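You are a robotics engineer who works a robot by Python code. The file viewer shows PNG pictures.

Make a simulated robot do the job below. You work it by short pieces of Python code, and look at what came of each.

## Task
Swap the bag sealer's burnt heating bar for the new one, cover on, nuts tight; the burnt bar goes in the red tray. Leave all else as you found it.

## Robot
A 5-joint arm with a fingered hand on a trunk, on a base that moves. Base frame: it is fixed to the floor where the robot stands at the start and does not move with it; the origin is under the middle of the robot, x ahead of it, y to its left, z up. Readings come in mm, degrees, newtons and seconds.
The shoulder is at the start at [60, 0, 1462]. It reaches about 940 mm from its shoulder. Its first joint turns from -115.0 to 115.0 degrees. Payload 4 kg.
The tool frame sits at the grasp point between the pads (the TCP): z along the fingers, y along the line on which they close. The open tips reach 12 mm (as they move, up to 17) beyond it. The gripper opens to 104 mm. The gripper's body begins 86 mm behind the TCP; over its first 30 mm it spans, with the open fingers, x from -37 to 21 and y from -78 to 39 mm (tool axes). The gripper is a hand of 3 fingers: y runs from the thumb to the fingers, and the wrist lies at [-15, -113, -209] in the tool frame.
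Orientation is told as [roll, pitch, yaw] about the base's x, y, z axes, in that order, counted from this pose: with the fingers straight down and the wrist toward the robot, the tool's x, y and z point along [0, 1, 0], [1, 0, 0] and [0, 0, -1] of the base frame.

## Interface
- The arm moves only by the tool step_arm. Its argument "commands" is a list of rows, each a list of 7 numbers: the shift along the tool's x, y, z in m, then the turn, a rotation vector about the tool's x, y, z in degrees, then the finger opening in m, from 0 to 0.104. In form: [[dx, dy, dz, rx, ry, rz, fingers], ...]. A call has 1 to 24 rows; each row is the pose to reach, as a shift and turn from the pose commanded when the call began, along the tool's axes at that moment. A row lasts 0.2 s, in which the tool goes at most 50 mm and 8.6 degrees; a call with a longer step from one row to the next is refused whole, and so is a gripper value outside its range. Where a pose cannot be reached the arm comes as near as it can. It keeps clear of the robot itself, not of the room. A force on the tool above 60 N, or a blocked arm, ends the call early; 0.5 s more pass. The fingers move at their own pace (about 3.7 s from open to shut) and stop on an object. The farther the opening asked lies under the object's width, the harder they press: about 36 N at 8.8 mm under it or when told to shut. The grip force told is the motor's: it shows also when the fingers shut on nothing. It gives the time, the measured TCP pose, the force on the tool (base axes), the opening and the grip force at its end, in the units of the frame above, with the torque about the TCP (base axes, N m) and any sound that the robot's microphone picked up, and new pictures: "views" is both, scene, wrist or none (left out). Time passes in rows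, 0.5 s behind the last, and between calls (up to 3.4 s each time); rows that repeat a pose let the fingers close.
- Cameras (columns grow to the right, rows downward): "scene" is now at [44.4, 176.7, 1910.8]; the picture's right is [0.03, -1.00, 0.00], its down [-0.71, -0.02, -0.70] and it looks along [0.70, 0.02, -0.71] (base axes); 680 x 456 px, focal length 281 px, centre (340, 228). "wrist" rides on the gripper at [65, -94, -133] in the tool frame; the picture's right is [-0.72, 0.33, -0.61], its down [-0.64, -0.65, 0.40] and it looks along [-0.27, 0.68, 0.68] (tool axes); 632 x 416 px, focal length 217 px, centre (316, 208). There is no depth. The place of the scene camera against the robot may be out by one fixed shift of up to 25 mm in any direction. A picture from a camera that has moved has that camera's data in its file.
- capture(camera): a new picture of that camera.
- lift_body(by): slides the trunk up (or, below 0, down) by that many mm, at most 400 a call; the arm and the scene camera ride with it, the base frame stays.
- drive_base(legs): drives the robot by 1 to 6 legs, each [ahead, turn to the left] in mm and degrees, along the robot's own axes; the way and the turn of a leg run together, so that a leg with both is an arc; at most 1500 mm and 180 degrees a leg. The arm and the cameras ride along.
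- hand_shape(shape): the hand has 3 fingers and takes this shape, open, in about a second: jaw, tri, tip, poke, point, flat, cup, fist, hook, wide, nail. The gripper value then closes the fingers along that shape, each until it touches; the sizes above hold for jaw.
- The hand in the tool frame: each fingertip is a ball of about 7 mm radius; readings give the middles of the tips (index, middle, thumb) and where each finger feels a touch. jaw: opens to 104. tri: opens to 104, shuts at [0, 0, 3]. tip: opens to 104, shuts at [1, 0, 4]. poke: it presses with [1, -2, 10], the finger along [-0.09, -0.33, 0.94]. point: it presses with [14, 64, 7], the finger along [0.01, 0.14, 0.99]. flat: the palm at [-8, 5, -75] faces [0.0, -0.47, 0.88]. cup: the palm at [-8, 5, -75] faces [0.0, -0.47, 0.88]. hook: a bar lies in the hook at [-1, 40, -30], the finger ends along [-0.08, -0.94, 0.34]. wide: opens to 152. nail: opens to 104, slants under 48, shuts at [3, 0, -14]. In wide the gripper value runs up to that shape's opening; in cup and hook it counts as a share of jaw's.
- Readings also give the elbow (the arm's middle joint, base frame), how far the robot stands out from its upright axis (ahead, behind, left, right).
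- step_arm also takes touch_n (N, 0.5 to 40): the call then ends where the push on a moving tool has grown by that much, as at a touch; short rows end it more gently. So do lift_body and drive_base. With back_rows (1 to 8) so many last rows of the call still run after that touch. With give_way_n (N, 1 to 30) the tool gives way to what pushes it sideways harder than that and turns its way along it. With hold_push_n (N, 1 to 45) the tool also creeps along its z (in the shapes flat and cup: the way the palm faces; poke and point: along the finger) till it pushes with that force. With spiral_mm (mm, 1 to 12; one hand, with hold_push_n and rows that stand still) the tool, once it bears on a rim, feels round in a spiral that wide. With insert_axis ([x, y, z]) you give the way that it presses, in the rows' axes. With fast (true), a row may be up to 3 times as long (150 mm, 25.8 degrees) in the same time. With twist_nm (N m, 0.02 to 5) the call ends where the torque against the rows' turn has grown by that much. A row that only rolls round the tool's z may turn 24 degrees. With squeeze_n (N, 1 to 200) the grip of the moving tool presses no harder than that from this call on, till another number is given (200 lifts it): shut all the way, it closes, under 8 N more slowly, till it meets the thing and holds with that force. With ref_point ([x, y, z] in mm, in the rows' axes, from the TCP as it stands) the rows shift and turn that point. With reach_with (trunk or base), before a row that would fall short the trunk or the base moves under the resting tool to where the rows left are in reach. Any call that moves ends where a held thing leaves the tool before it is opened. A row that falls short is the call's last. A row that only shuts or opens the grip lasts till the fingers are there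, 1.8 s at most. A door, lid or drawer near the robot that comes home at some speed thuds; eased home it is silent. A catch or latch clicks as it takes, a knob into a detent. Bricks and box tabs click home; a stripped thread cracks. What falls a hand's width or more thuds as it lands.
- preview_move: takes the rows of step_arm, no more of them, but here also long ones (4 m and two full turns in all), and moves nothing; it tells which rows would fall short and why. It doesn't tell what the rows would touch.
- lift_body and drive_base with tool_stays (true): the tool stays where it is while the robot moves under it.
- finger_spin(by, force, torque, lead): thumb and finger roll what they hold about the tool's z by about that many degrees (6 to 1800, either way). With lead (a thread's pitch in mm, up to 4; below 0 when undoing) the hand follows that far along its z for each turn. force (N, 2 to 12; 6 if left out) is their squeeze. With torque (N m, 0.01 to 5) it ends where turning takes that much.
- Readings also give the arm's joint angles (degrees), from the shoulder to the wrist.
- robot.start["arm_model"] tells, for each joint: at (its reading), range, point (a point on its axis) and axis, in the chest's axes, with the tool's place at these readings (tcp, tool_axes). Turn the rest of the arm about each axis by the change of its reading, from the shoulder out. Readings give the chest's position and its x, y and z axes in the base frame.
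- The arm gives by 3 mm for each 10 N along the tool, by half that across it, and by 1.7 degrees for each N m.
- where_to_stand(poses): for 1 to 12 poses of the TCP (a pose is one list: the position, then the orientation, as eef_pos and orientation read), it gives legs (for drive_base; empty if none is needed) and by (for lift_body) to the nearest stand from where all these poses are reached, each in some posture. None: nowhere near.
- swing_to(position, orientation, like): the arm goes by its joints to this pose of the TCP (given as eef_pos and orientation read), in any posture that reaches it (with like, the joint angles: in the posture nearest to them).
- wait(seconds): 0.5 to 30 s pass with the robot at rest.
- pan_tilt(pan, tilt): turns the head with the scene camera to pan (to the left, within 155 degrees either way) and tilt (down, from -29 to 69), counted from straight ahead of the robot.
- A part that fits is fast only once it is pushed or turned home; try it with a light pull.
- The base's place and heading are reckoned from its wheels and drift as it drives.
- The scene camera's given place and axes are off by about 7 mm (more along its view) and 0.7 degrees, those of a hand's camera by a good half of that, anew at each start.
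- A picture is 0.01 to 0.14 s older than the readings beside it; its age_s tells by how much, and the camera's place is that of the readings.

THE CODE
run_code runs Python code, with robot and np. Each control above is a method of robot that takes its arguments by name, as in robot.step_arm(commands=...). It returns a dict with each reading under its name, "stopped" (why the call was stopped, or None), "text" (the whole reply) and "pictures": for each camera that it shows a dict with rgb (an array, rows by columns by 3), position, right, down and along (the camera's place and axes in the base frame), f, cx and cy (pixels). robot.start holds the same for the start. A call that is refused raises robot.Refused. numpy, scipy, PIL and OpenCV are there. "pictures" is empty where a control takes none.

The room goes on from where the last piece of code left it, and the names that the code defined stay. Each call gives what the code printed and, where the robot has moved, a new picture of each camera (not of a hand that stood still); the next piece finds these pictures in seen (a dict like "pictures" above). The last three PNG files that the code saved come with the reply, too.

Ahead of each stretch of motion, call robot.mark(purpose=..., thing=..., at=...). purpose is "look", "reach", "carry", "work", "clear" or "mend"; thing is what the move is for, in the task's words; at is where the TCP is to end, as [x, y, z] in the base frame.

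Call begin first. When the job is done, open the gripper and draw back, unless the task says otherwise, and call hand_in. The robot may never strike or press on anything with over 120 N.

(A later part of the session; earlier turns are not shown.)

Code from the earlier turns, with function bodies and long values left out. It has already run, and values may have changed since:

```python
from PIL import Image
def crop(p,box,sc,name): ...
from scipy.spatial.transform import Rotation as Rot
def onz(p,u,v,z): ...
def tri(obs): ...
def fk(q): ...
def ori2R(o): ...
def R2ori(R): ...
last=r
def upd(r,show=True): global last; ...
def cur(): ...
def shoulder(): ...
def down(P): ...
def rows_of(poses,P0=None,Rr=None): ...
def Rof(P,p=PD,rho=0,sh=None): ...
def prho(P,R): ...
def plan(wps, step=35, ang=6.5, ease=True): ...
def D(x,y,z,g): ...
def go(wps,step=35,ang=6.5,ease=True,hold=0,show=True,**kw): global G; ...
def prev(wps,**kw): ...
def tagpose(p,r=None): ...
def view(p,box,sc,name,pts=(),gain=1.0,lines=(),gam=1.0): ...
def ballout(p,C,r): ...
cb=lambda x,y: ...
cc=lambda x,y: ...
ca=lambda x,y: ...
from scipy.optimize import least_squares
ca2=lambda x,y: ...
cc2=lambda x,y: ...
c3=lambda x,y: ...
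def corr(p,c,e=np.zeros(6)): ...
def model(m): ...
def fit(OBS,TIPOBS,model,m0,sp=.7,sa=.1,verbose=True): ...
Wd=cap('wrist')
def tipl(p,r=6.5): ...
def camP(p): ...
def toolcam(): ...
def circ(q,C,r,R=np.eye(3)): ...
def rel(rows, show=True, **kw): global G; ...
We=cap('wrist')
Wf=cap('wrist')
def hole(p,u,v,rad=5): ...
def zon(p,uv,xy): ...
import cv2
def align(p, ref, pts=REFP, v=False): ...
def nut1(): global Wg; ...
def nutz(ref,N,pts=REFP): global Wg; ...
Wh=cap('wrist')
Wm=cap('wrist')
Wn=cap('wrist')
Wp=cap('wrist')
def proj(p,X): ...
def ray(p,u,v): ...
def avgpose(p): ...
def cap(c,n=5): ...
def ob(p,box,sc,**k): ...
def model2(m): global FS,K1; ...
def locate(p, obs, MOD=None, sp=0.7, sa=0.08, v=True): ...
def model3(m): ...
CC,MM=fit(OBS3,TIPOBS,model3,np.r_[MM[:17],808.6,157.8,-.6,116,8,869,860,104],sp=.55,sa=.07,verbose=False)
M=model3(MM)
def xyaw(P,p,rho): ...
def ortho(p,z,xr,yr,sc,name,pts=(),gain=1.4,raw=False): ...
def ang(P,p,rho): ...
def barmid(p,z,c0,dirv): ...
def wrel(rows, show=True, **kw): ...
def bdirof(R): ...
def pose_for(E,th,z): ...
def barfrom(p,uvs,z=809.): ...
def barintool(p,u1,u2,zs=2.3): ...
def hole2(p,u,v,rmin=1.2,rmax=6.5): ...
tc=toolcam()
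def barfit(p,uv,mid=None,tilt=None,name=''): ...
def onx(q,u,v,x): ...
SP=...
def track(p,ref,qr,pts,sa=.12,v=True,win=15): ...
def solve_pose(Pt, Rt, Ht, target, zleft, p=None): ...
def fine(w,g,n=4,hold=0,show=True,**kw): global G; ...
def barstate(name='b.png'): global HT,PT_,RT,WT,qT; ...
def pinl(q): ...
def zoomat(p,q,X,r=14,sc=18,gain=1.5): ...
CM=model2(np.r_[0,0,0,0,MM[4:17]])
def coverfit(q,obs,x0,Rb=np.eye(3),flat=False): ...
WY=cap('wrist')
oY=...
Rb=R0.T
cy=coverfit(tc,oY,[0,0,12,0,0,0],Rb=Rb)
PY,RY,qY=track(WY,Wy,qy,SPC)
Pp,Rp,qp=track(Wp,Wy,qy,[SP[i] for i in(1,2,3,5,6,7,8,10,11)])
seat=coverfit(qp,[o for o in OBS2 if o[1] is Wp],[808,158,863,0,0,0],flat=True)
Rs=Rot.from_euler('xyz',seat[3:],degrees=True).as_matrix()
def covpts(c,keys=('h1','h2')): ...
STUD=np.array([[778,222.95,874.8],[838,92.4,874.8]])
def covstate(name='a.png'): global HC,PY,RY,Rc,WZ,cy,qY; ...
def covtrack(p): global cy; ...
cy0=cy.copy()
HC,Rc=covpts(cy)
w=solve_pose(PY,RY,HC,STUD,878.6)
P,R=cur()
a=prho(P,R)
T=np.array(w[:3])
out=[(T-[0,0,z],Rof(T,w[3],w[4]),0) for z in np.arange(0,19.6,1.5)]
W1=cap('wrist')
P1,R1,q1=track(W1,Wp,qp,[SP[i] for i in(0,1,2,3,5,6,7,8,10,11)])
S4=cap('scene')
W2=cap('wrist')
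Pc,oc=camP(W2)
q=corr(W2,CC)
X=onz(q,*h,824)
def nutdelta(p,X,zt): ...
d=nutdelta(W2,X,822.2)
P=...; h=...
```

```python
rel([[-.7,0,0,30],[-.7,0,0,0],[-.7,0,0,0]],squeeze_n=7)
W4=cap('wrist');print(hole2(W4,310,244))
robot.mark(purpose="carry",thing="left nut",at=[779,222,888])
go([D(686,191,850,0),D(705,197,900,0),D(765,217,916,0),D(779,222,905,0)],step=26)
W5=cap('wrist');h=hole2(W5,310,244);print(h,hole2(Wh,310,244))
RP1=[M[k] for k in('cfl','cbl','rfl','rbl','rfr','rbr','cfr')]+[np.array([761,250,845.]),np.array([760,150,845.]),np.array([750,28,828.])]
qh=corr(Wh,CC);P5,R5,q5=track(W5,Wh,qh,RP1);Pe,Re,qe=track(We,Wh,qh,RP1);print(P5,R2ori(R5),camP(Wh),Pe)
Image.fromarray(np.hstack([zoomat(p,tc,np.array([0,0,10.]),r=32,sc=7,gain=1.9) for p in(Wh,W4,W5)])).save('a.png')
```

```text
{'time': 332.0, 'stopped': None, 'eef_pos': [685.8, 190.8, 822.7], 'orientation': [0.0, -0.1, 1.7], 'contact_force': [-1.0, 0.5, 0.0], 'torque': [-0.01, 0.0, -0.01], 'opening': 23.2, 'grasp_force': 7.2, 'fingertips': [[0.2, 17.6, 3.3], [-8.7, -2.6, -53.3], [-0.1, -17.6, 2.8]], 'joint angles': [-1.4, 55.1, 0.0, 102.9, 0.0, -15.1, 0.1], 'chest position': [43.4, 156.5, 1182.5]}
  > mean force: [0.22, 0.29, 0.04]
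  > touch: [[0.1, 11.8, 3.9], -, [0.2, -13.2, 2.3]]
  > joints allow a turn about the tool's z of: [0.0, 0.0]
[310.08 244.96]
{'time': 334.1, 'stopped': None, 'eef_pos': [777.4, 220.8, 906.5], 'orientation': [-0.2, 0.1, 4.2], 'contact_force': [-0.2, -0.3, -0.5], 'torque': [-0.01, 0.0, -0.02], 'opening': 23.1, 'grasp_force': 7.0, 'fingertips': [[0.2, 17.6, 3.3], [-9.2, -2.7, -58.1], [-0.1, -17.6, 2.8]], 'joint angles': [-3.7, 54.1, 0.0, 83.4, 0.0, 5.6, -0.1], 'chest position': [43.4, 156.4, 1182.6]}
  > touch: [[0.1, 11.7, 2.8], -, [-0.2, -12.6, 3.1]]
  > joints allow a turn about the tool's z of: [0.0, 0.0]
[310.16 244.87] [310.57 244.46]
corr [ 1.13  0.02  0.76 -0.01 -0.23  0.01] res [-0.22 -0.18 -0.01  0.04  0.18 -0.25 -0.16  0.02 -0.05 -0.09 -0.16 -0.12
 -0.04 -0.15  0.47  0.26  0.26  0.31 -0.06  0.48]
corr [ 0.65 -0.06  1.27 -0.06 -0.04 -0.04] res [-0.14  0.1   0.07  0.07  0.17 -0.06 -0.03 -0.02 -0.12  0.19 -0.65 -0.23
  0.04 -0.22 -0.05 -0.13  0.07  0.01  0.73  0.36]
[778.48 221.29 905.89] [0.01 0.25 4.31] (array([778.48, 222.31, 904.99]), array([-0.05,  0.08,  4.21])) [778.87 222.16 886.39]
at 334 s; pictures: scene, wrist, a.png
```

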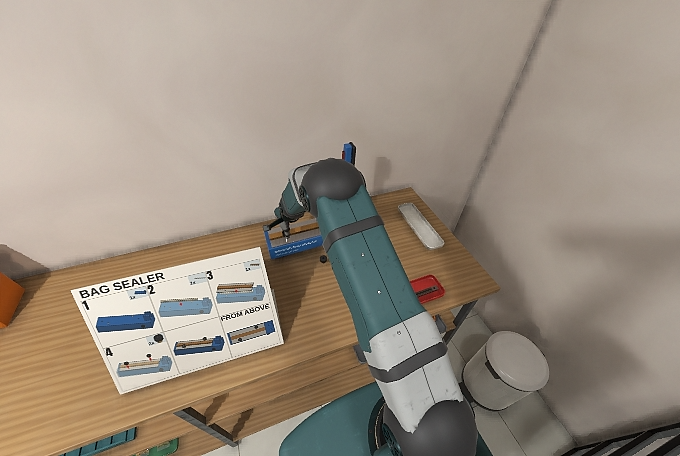

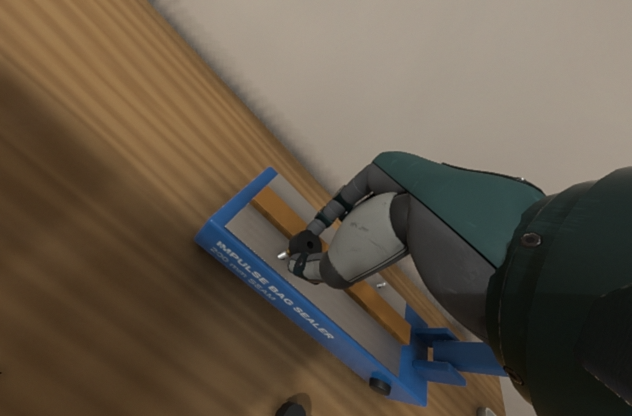

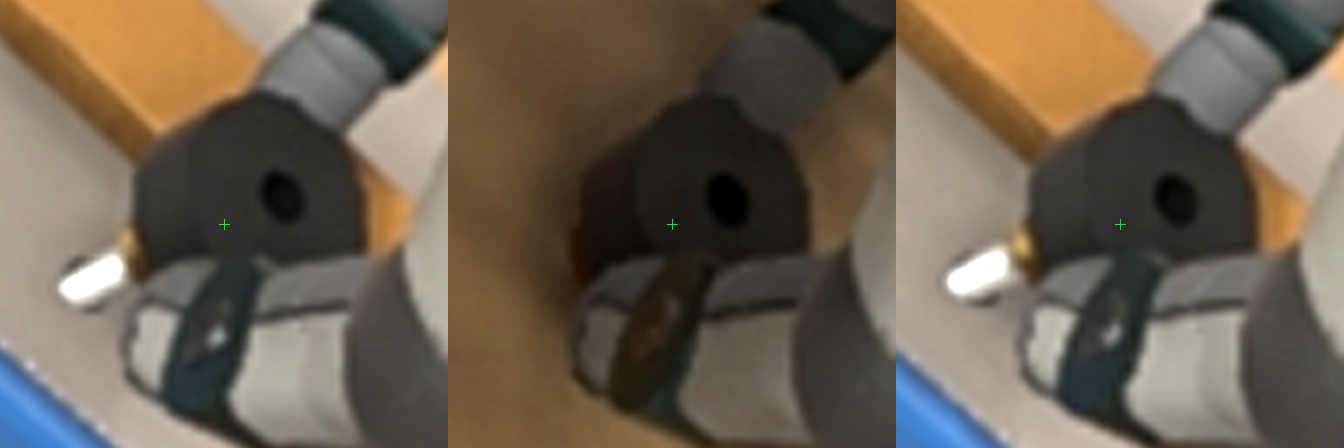

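```python
N1=onz(qe,*hole2(We,309,244.3),886.6);nt=onz(tc,*h,-1.6);now=P5+R5@(nt+[0,0,23.4]);d=N1-now;print(N1,nt,now,d)
robot.mark(purpose="work",thing="left nut",at=[779,222,887])
wrel([[d[0],d[1],-z,0] for z in (3,6,7.5,9,10.5,12,13.5,15,16.5,18,19.5)],touch_n=2.5)
def nutstate(ref,qr,pts,N,name='a.png'):
    global W6,P6
    W6=cap('wrist');P6,R6,q6=track(W6,ref,qr,pts,v=False);h=hole2(W6,310,244.5);o,dd=ray(q6,*h);t=((N[:2]-o[:2])@dd[:2])/(dd[:2]@dd[:2]);X=o+t*dd
    print('hand',P6,'hole',h,'nut-seat',X-N)
    Image.fromarray(np.hstack([zoomat(p,q_,N,r=32,sc=8,gain=2.2) for p,q_ in((ref,qr),(W6,q6))])).save(name);return X-N
nutstate(We,qe,RP1,N1);
```

```text
[779.01 222.73 886.6 ] [ 0.03 -0.52 -1.6 ] [777.86 221.27 884.09] [1.15 1.45 2.51]
{'time': 337.0, 'stopped': "stopped in row 11: the force on the tool changed by as much as was asked; the commanded pose now lies on the row's line, as far along as the tool got", 'eef_pos': [780.0, 223.1, 887.3], 'orientation': [-0.1, 0.1, 4.3], 'contact_force': [-1.0, 0.5, 0.5], 'torque': [0.0, 0.01, -0.03], 'opening': 22.9, 'grasp_force': 7.2, 'fingertips': [[0.8, 16.7, 3.3], [-9.2, -2.7, -58.1], [-0.1, -18.6, 2.2]], 'joint angles': [-3.9, 56.3, 0.0, 82.5, 0.0, 4.2, 0.0], 'chest position': [43.3, 156.5, 1182.5]}
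  > touch: [[-0.7, 12.5, 3.3], -, [-0.1, -13.5, 3.0]]
  > joints allow a turn about the tool's z of: [0.0, 0.0]
  > stopped in row 11: the force on the tool changed by as much as was asked; the commanded pose now lies on the row's line, as far along as the tool got
hand [778.71 223.75 889.01] hole [310.22 245.04] nut-seat [0.17 0.31 2.59]
at 337 s; pictures: scene, wrist, a.png
```

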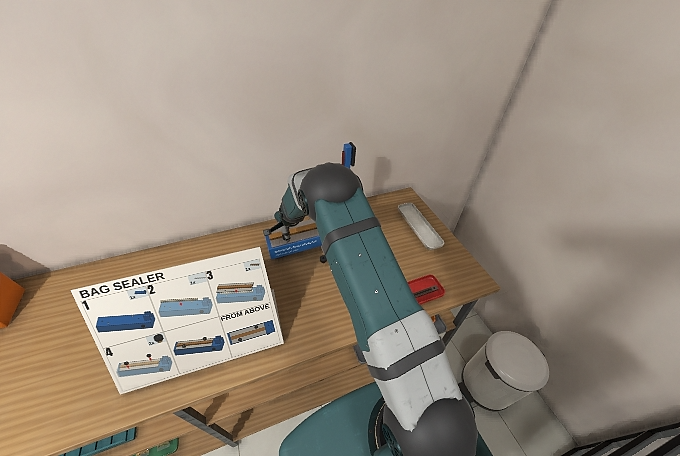

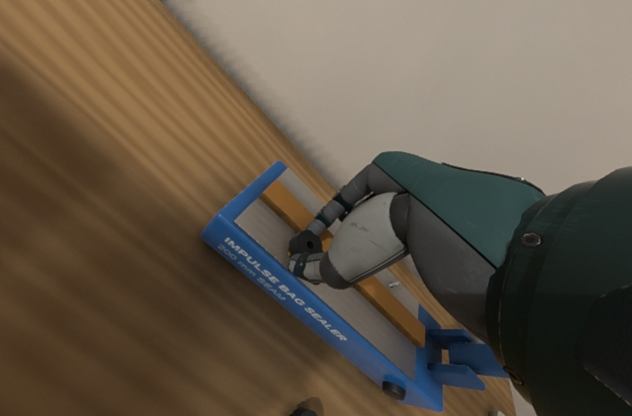

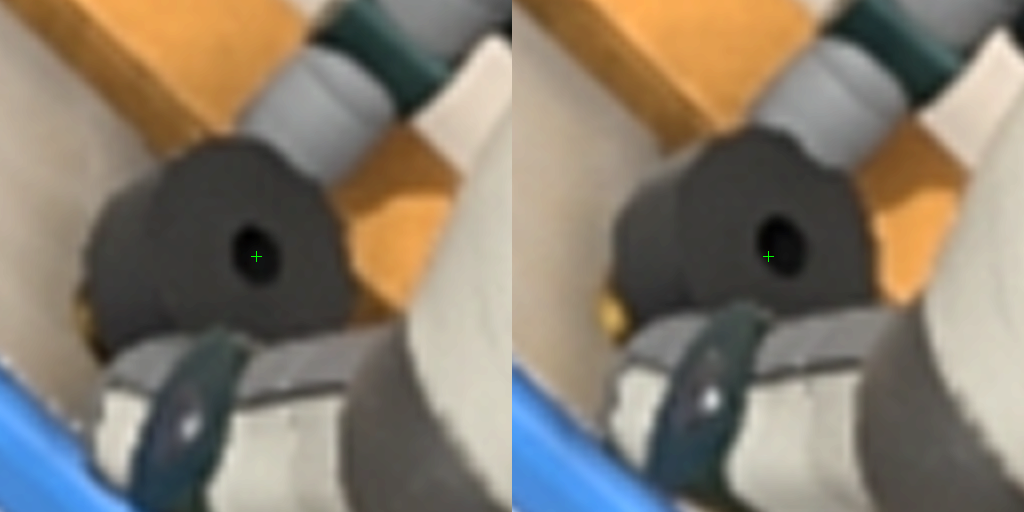

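```python
wrel([[0,-.7,-1.2,0]],show=False);print(last['contact_force'])
r=upd(robot.finger_spin(by=340,force=7))
nutstate(We,qe,RP1,N1);
```

```text
[-2.3, 2.5, 2.8]
{'time': 355.9, 'stopped': None, 'eef_pos': [780.0, 222.2, 886.6], 'orientation': [-0.1, 0.1, 4.2], 'contact_force': [0.0, -0.1, 0.3], 'torque': [-0.02, 0.04, -0.02], 'opening': 27.3, 'grasp_force': 0.2, 'fingertips': [[6.5, 20.0, 4.1], [-9.9, -4.3, -50.3], [-6.4, -21.0, 3.2]], 'joint angles': [-3.8, 56.5, 0.0, 82.4, 0.0, 4.2, 0.0], 'chest position': [43.4, 156.5, 1182.5]}
  > fingers rolled: 341.0
  > strokes: 9
hand [779.23 223.11 887.71] hole [309.5  245.09] nut-seat [0.13 0.23 1.32]
at 356 s; pictures: scene, wrist, a.png
```

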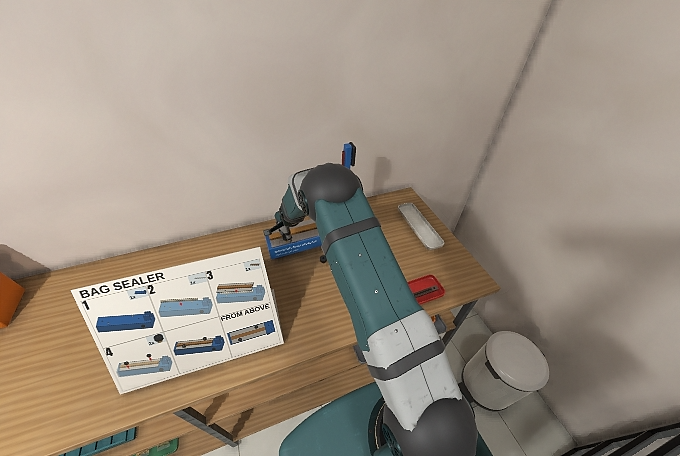

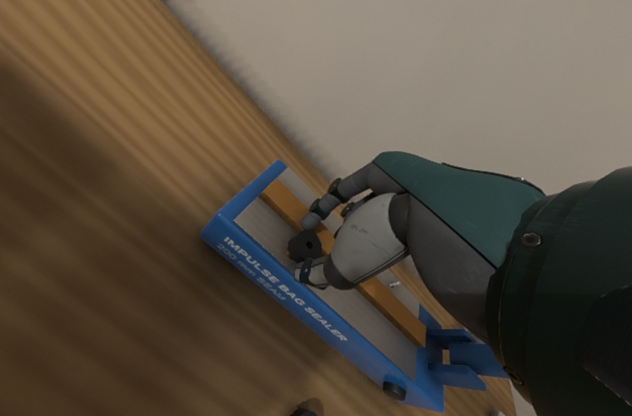

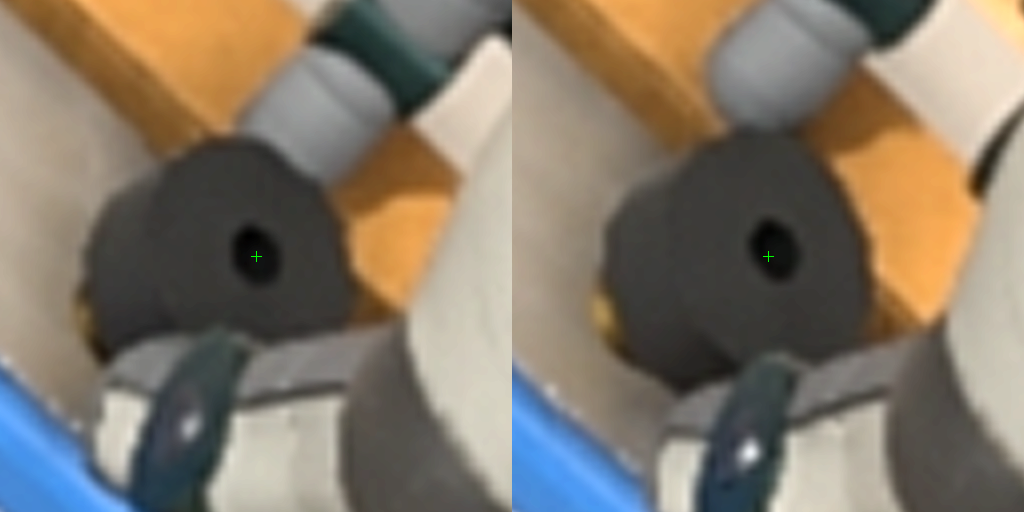

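```python
wrel([[0,-.6,-1.2,last['opening']]],show=False)
r=upd(robot.finger_spin(by=400,force=10))
nutstate(We,qe,RP1,N1);
```

```text
{'time': 380.9, 'stopped': None, 'eef_pos': [779.4, 221.2, 885.6], 'orientation': [-0.2, 0.1, 4.2], 'contact_force': [-0.3, 0.3, -0.1], 'torque': [0.0, 0.01, 0.01], 'opening': 26.2, 'grasp_force': 0.2, 'fingertips': [[3.3, 20.4, 4.4], [-8.2, -3.9, -50.7], [-5.0, -21.4, 3.4]], 'joint angles': [-3.8, 56.6, 0.0, 82.3, 0.0, 4.1, -0.1], 'chest position': [43.4, 156.5, 1182.5]}
  > mean force: [-1.41, -0.27, 0.09]
  > touch: [[8.1, 23.1, 13.1], -, -]
  > fingers rolled: 401.0
  > strokes: 11
hand [779.09 222.34 886.03] hole [308.4  244.57] nut-seat [ 0.13  0.25 -1.03]
at 381 s; pictures: scene, wrist, a.png
```

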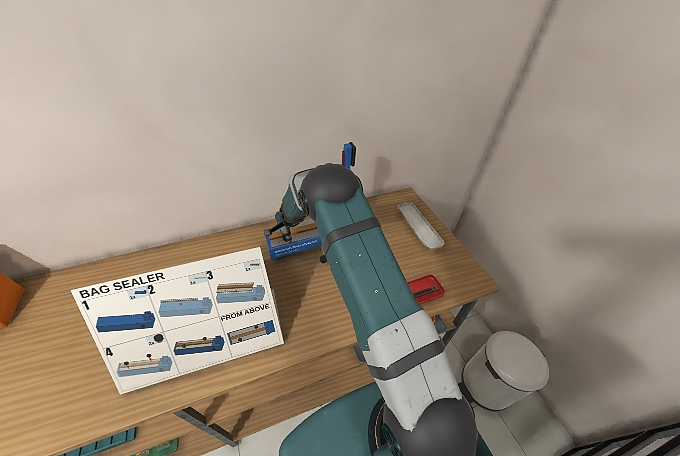

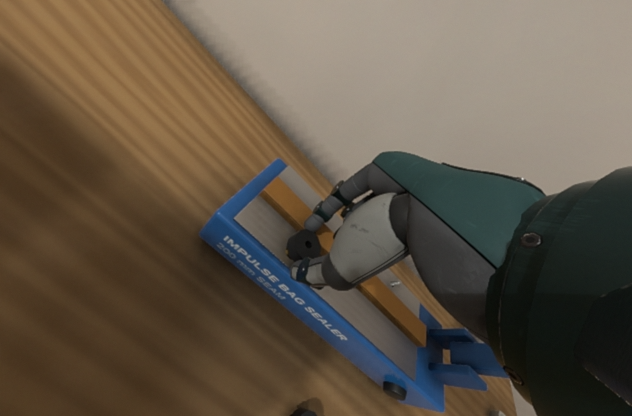

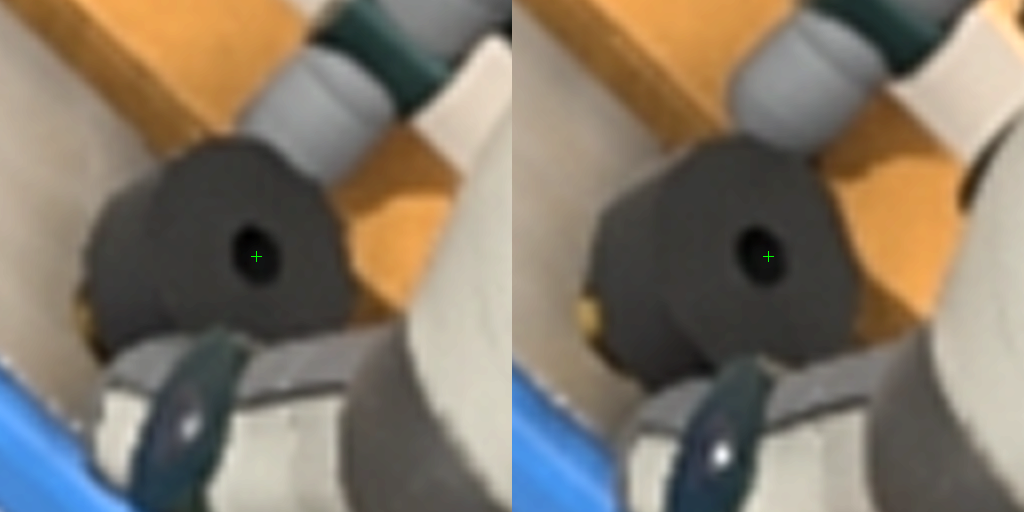

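```python
RPB=[SP[0],SP[1],SP[2],SP[3],SP[5],SP[6],SP[7],SP[8],SP[9],SP[10],SP[11]]
def nutmeas(p,ref,qr,pts,N,v=False):
    P6,R6,q6=track(p,ref,qr,pts,sa=.04,v=v,win=11);h=hole2(p,309,244.5);o,dd=ray(q6,*h);t=((N[:2]-o[:2])@dd[:2])/(dd[:2]@dd[:2]);return o+t*dd-N,P6,q6
print(nutmeas(W6,We,qe,RPB,N1,True)[:2]);print(nutmeas(Wd,We,qe,RPB,N1)[:2],nutmeas(Wf,We,qe,RPB,N1)[:2])
Wa1=W6
r=upd(robot.finger_spin(by=100,force=12))
Wa2=cap('wrist');print(nutmeas(Wa2,We,qe,RPB,N1)[:2])
Image.fromarray(np.hstack([zoomat(p,nutmeas(p,We,qe,RPB,N1)[2],N1-[0,0,6],r=24,sc=9,gain=2.6) for p in(Wd,Wa1,Wa2)])).save('a.png')
```

```text
corr [ 0.23  0.06  0.51  0.01 -0.01 -0.02] res [-0.01  0.02 -0.04  0.03 -0.2   0.03  0.03  0.01  0.04 -0.04  0.04  0.01
  0.03 -0.04  0.05  0.04  0.08  0.06  0.01 -0.06 -0.06 -0.07]
(array([-0.  , -0.  ,  0.02]), array([779.58, 221.76, 886.25]))
(array([-0.02, -0.04, -0.06]), array([780.3 , 222.26, 885.83])) (array([-0.06, -0.11,  0.44]), array([778.8 , 221.96, 886.85]))
{'time': 391.8, 'stopped': None, 'eef_pos': [779.4, 221.2, 885.6], 'orientation': [-0.2, 0.1, 4.2], 'contact_force': [-1.1, 0.4, 0.8], 'torque': [0.0, -0.03, 0.01], 'opening': 24.2, 'grasp_force': 0.1, 'fingertips': [[4.9, 20.7, 4.4], [-8.6, -3.9, -51.9], [-6.0, -22.1, 5.0]], 'joint angles': [-3.8, 56.6, 0.0, 82.3, 0.0, 4.1, -0.1], 'chest position': [43.4, 156.5, 1182.5]}
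  > mean force: [-1.19, -0.44, 0.2]
  > fingers rolled: 98.0
  > strokes: 4
(array([ 0.01,  0.02, -0.23]), array([779.61, 221.7 , 886.19]))
at 392 s; pictures: scene, wrist, a.png
```

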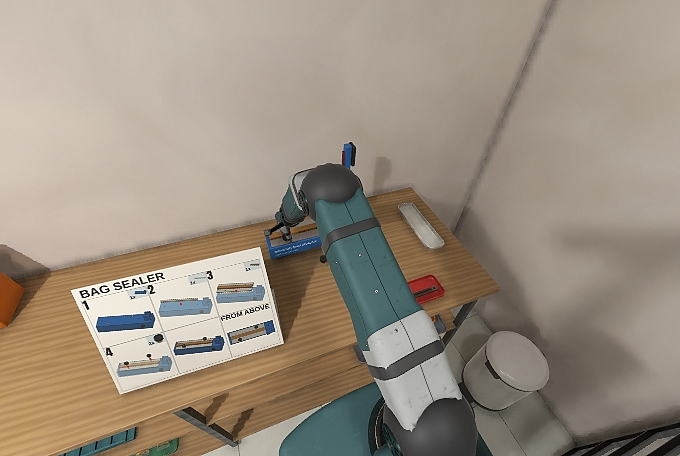

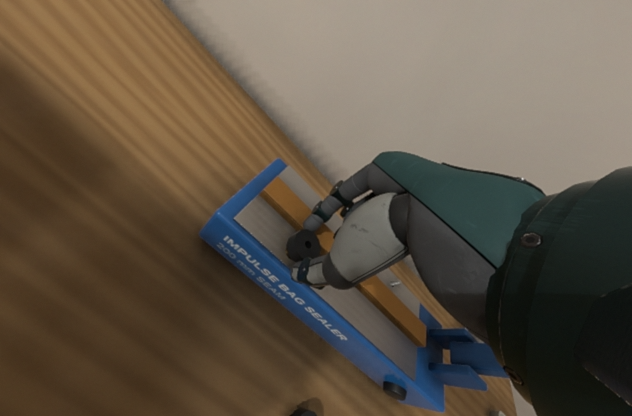

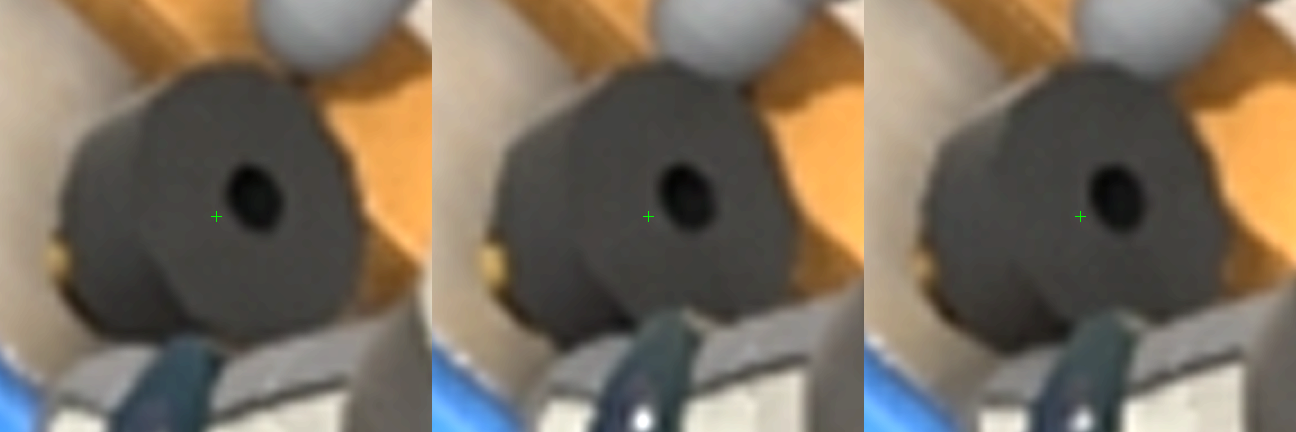

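```python
r=upd(robot.finger_spin(by=45,force=12,torque=0.08))
Wa3=cap('wrist');print(nutmeas(Wa3,We,qe,RPB,N1)[:2])
Image.fromarray(np.hstack([zoomat(p,nutmeas(p,We,qe,RPB,N1)[2],N1-[0,0,6],r=24,sc=9,gain=2.6) for p in(Wa1,Wa2,Wa3)])).save('a.png')
```

```text
{'time': 396.8, 'stopped': 'the twist at the wrist rose to the torque asked for', 'eef_pos': [779.5, 221.0, 885.6], 'orientation': [-0.2, 0.1, 4.2], 'contact_force': [-0.5, -0.3, -0.2], 'torque': [0.04, 0.0, 0.02], 'opening': 28.8, 'grasp_force': 0.0, 'fingertips': [[1.4, 21.8, 3.9], [-8.3, -3.5, -50.1], [-1.0, -22.8, 3.5]], 'joint angles': [-3.8, 56.6, 0.0, 82.3, 0.0, 4.1, -0.1], 'chest position': [43.5, 156.5, 1182.6]}
  > mean force: [-1.72, -0.38, 0.24]
  > fingers rolled: 24.0
  > strokes: 1
  > stopped: the twist at the wrist rose to the torque asked for
(array([ 0.02,  0.03, -0.16]), array([779.63, 221.51, 886.28]))
at 397 s; pictures: scene, wrist, a.png
```

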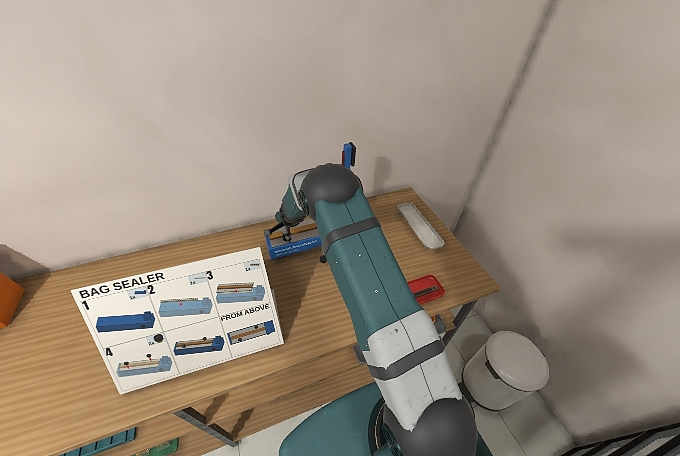

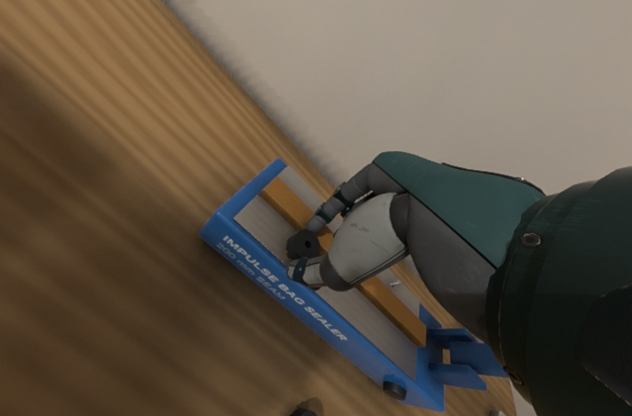

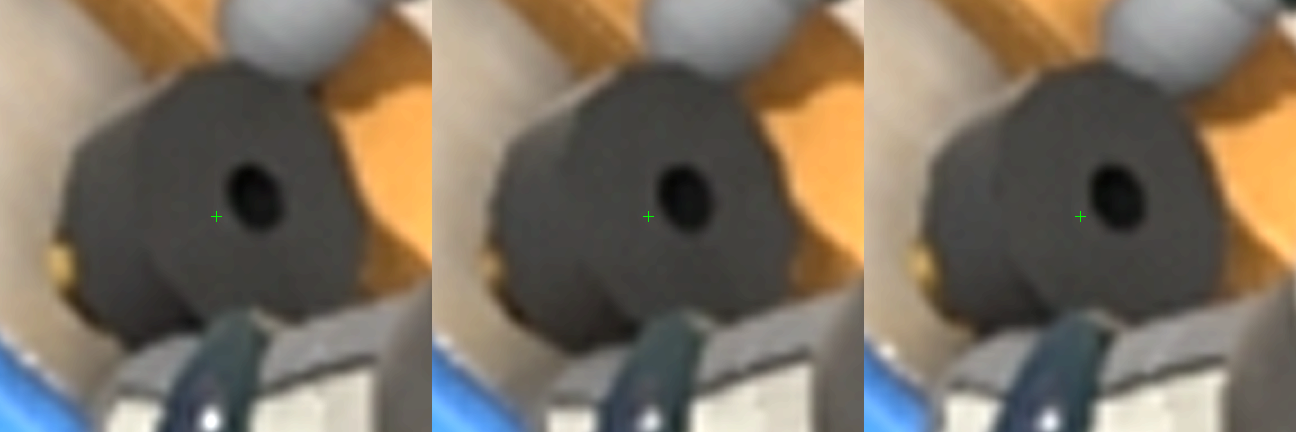

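```python
r=upd(robot.finger_spin(by=55,force=12))
Wa4=cap('wrist');print(nutmeas(Wa4,We,qe,RPB,N1)[:2])
Image.fromarray(np.hstack([zoomat(p,nutmeas(p,We,qe,RPB,N1)[2],N1-[0,0,6],r=24,sc=9,gain=2.6) for p in(Wa2,Wa3,Wa4)])).save('a.png')
```

```text
{'time': 403.7, 'stopped': 'it turns too hard, or the strokes slip, at about 0.22 N m', 'eef_pos': [779.4, 221.4, 885.7], 'orientation': [-0.2, 0.1, 4.2], 'contact_force': [0.0, -0.5, -1.3], 'torque': [-0.02, -0.02, 0.0], 'opening': 27.0, 'grasp_force': 0.1, 'fingertips': [[4.3, 21.6, 4.4], [-7.8, -3.3, -50.5], [-4.3, -22.7, 4.0]], 'joint angles': [-3.8, 56.6, 0.0, 82.3, 0.0, 4.1, -0.1], 'chest position': [43.4, 156.5, 1182.6]}
  > mean force: [-1.34, -0.51, 0.23]
  > touch: [[7.2, 22.7, 12.7], -, -]
  > fingers rolled: 39.0
  > strokes: 2
  > stopped: it turns too hard, or the strokes slip, at about 0.22 N m
(array([ 0.02,  0.04, -0.3 ]), array([779.53, 221.97, 886.39]))
at 404 s; pictures: scene, wrist, a.png
```

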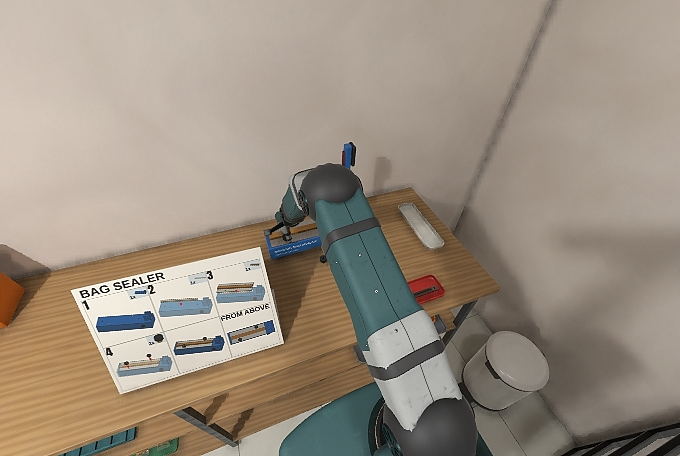

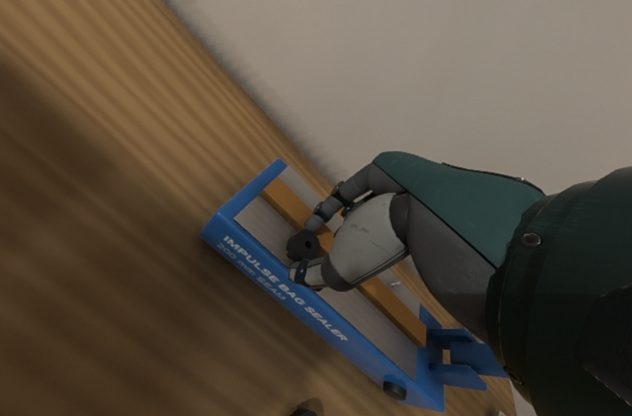

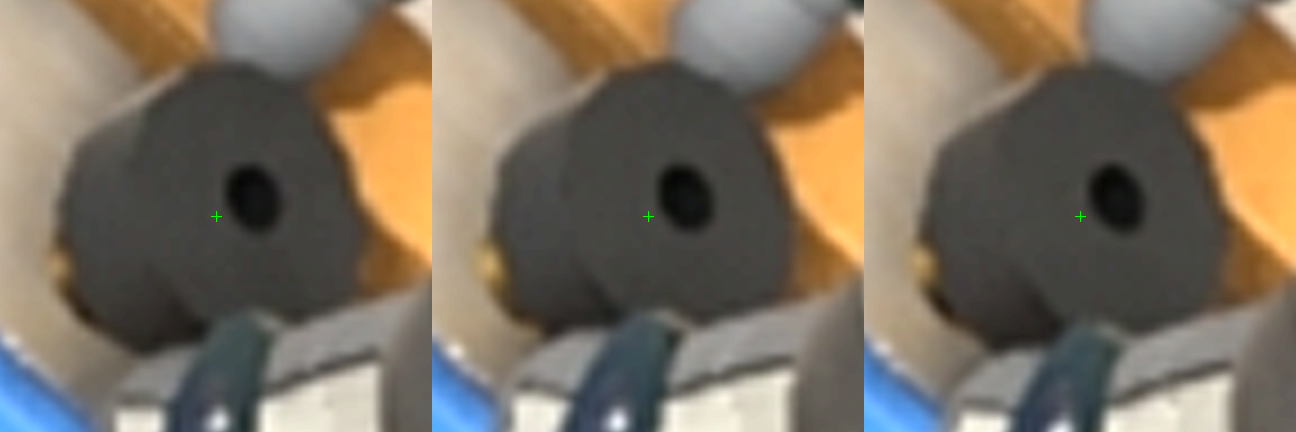

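```python
robot.mark(purpose="clear",thing="left nut",at=[779,222,912])
rel([[0,0,-1,34],[0,0,-4,38],[0,0,-9,38]],show=False);print(last['stopped'],last['opening'],last.get('touch'))
robot.mark(purpose="reach",thing="right nut",at=[686,115,822])
w=[D(776,219,912,38),D(715,150,900,38),D(686,115,860,38),D(686,115,838,38)]
r=go(w,step=26)
if r['stopped']: go(w if cur()[0][2]<905 else w[1:],step=26)
W2=cap('wrist');Pc,oc=camP(W2);q=corr(W2,CC);h=hole2(W2,*proj(q,[685.5,115.5,824]));X=onz(q,*h,824);print(h,X,Pc)
d=nutdelta(W2,X,821.8);print(d)
if np.linalg.norm(d[:2])<6:
    P=cur()[0]
    go([D(*(P+d*[.9,.9,.45]),38),D(*(P+d),36)],step=6,ease=False)
    W3b=cap('wrist');h=hole2(W3b,310,244);nt=onz(tc,*h,camP(W3b)[0][2]-824);print(h,camP(W3b),nt);view(W3b,(275,215,335,280),12,'a.png',[h],2.5)
view(W2,(225,10,345,120),8,'b.png',[],1.8)
```

```text
None 37.7 None
{'time': 407.1, 'stopped': None, 'eef_pos': [686.7, 117.5, 835.9], 'orientation': [0.0, 0.0, -5.6], 'contact_force': [-0.2, -0.1, -0.6], 'torque': [0.02, 0.0, -0.03], 'opening': 37.6, 'grasp_force': 0.1, 'fingertips': [[-0.2, 25.9, 4.4], [-8.9, -3.1, -46.9], [0.5, -27.4, 3.2]], 'joint angles': [5.9, 53.3, 0.0, 102.9, 0.0, -13.2, 0.0], 'chest position': [43.6, 156.4, 1182.6]}
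  > joints allow a turn about the tool's z of: [0.0, 0.0]
[298.98 251.37] [683.94 117.38 824.  ] [687.06 116.35 835.79]
[ -2.69   0.28 -13.99]
{'time': 408.2, 'stopped': None, 'eef_pos': [684.5, 117.8, 822.8], 'orientation': [0.0, 0.0, -5.5], 'contact_force': [0.7, 0.1, 1.2], 'torque': [-0.01, 0.0, 0.01], 'opening': 36.4, 'grasp_force': 0.0, 'fingertips': [[-0.2, 25.9, 4.4], [-8.9, -3.1, -46.9], [0.0, -25.6, 2.6]], 'joint angles': [5.9, 55.1, 0.0, 102.7, 0.0, -14.9, 0.0], 'chest position': [43.4, 156.5, 1182.6]}
  > joints allow a turn about the tool's z of: [0.0, 0.0]
[310.56 243.48] (array([684.64, 116.9 , 821.83]), array([ 0.02, -0.01, -5.52])) [ 0.48  0.39 -2.17]
at 408 s; pictures: scene, wrist, a.png, b.png
```

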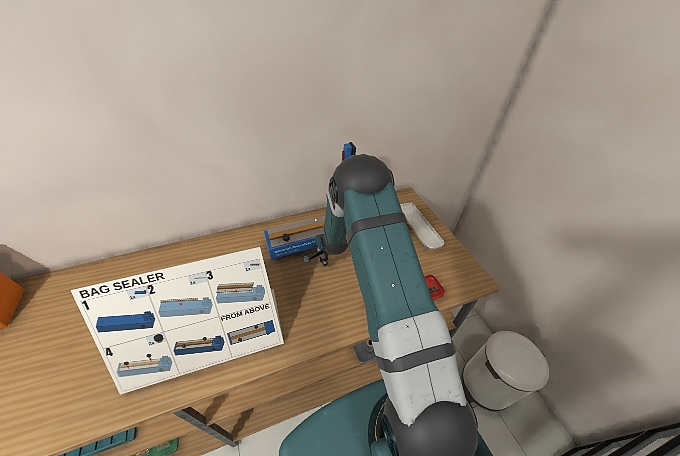

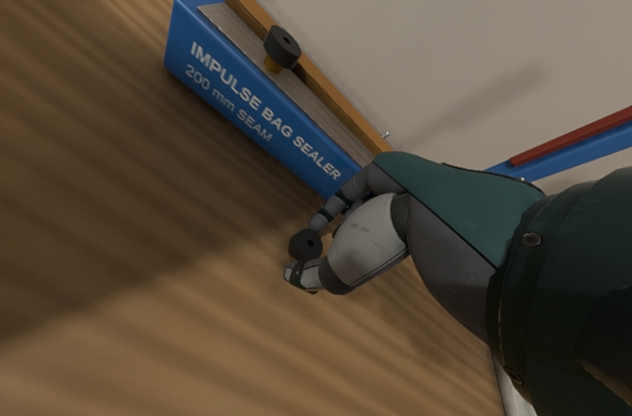

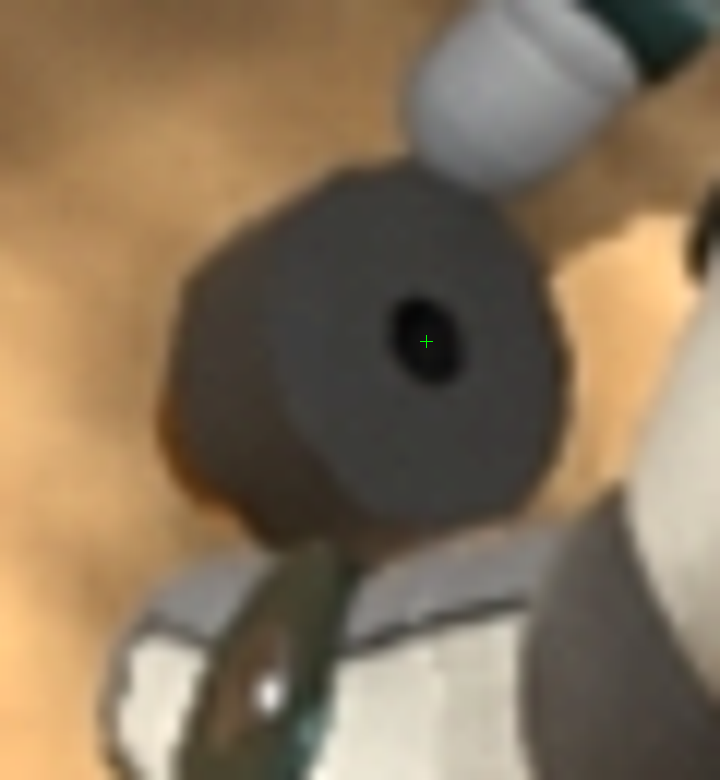

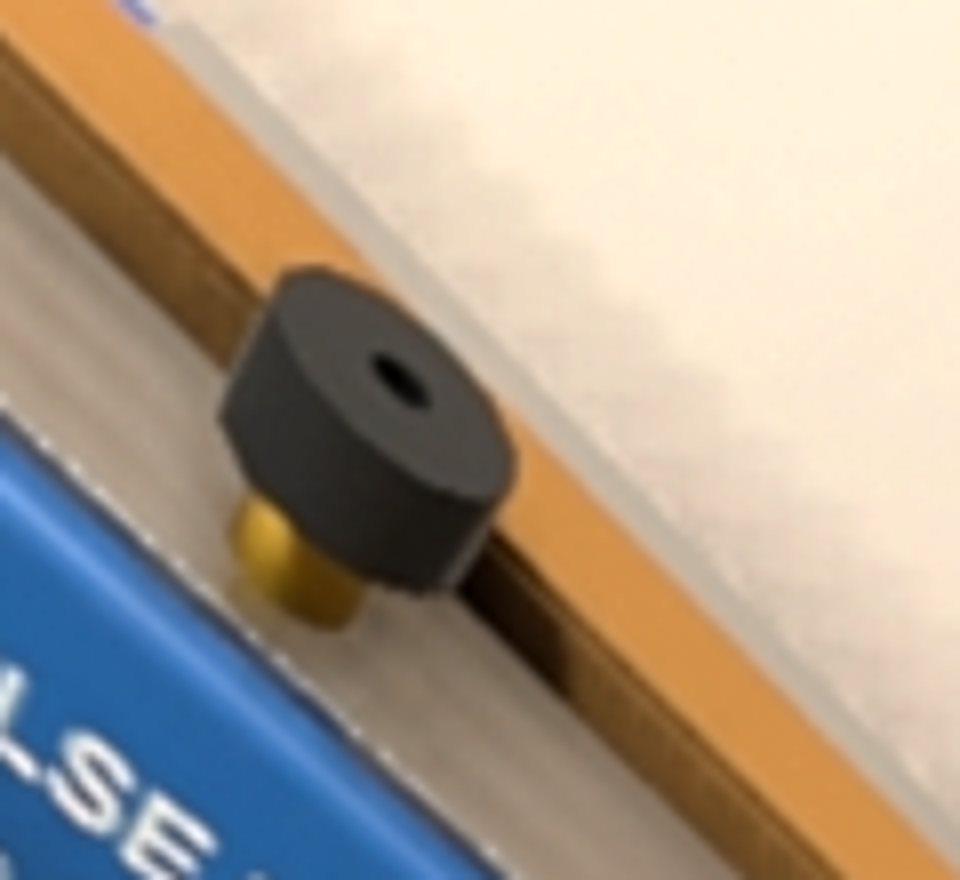

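```python
rel([[0,.4,0,30],[0,.4,0,0],[0,.4,0,0]],squeeze_n=7)
W4=cap('wrist');print(hole2(W4,310,244))
robot.mark(purpose="carry",thing="right nut",at=[839,92,888])
go([D(685,117,852,0),D(715,112,902,0),D(820,95,917,0),D(839.3,91.5,904.5,0)],step=26)
W5=cap('wrist');h=hole2(W5,310,244);print(h,hole2(Wn,310,244))
qn=corr(Wn,CC)
RP2=[onz(qn,64,97,860),onz(qn,53,232,873),onx(qn,294,385,750),onz(qn,353,397,859),onz(qn,396,366,905),onz(qn,338,349,862),onz(qn,379,300,905),onx(qn,130,311,760),onx(qn,185,334,760)]
P5,R5,q5=track(W5,Wn,qn,RP2,win=13);Pm,Rm,qm=track(Wm,Wn,qn,RP2,win=13);print(P5,R2ori(R5),camP(Wn),Pm)
Image.fromarray(np.hstack([zoomat(p,tc,np.array([0,0,10.]),r=32,sc=7,gain=1.9) for p in(Wn,W4,W5)])).save('a.png')
view(W5,(0,70,450,416),2.6,'b.png',[proj(q5,X) for X in RP2],1.4)
```

```text
{'time': 410.3, 'stopped': None, 'eef_pos': [684.6, 117.6, 822.6], 'orientation': [0.0, 0.0, -5.5], 'contact_force': [1.3, 0.6, -1.1], 'torque': [0.03, 0.03, 0.03], 'opening': 23.5, 'grasp_force': 7.3, 'fingertips': [[-0.4, 15.9, 3.8], [-7.7, -2.9, -54.9], [-0.1, -20.3, 2.6]], 'joint angles': [5.9, 55.2, 0.0, 102.6, 0.0, -14.8, 0.0], 'chest position': [43.4, 156.4, 1182.5]}
  > mean force: [-0.25, 0.36, 0.1]
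  > touch: [[1.4, 10.7, 3.1], -, [-0.6, -13.7, 3.8]]
  > joints allow a turn about the tool's z of: [0.0, 0.0]
[309.19 245.81]
{'time': 413.0, 'stopped': None, 'eef_pos': [839.8, 91.1, 904.0], 'orientation': [-0.2, 0.4, -6.2], 'contact_force': [-0.1, -0.3, 0.7], 'torque': [-0.01, 0.0, -0.02], 'opening': 23.5, 'grasp_force': 7.1, 'fingertips': [[-0.4, 15.9, 3.8], [-8.2, -1.7, -57.7], [-0.1, -20.3, 2.6]], 'joint angles': [6.7, 64.1, 0.0, 62.8, 0.0, 16.5, -0.3], 'chest position': [43.3, 156.4, 1182.6]}
  > touch: [[1.1, 10.9, 2.9], -, [0.7, -13.9, 3.3]]
  > joints allow a turn about the tool's z of: [0.0, 0.0]
[309.24 245.8 ] [309.82 243.49]
corr [-1.07 -0.1  -0.85  0.47  0.57  0.09] res [ 0.11 -0.16 67.18  7.16 -0.    2.99  0.12  0.28 -0.06 -0.47  0.62 -0.51
 -0.17 -0.18 -2.23 -0.4  -0.85 -0.07]
corr [ 0.04 -1.17  0.39  0.13 -0.    0.14] res [  0.72   0.83  -0.16   0.06  14.1    2.6   -0.05  -0.14  -0.14  -0.18
  -0.35  -0.06   0.75  -0.11  -0.14  -0.2  -21.56  -8.24]
[840.73  90.7  904.  ] [-0.38 -0.3  -6.14] (array([839.22,  91.11, 904.08]), array([ 0.  , -0.22, -6.44])) [839.08  90.32 887.55]
at 413 s; pictures: scene, wrist, a.png, b.png
```

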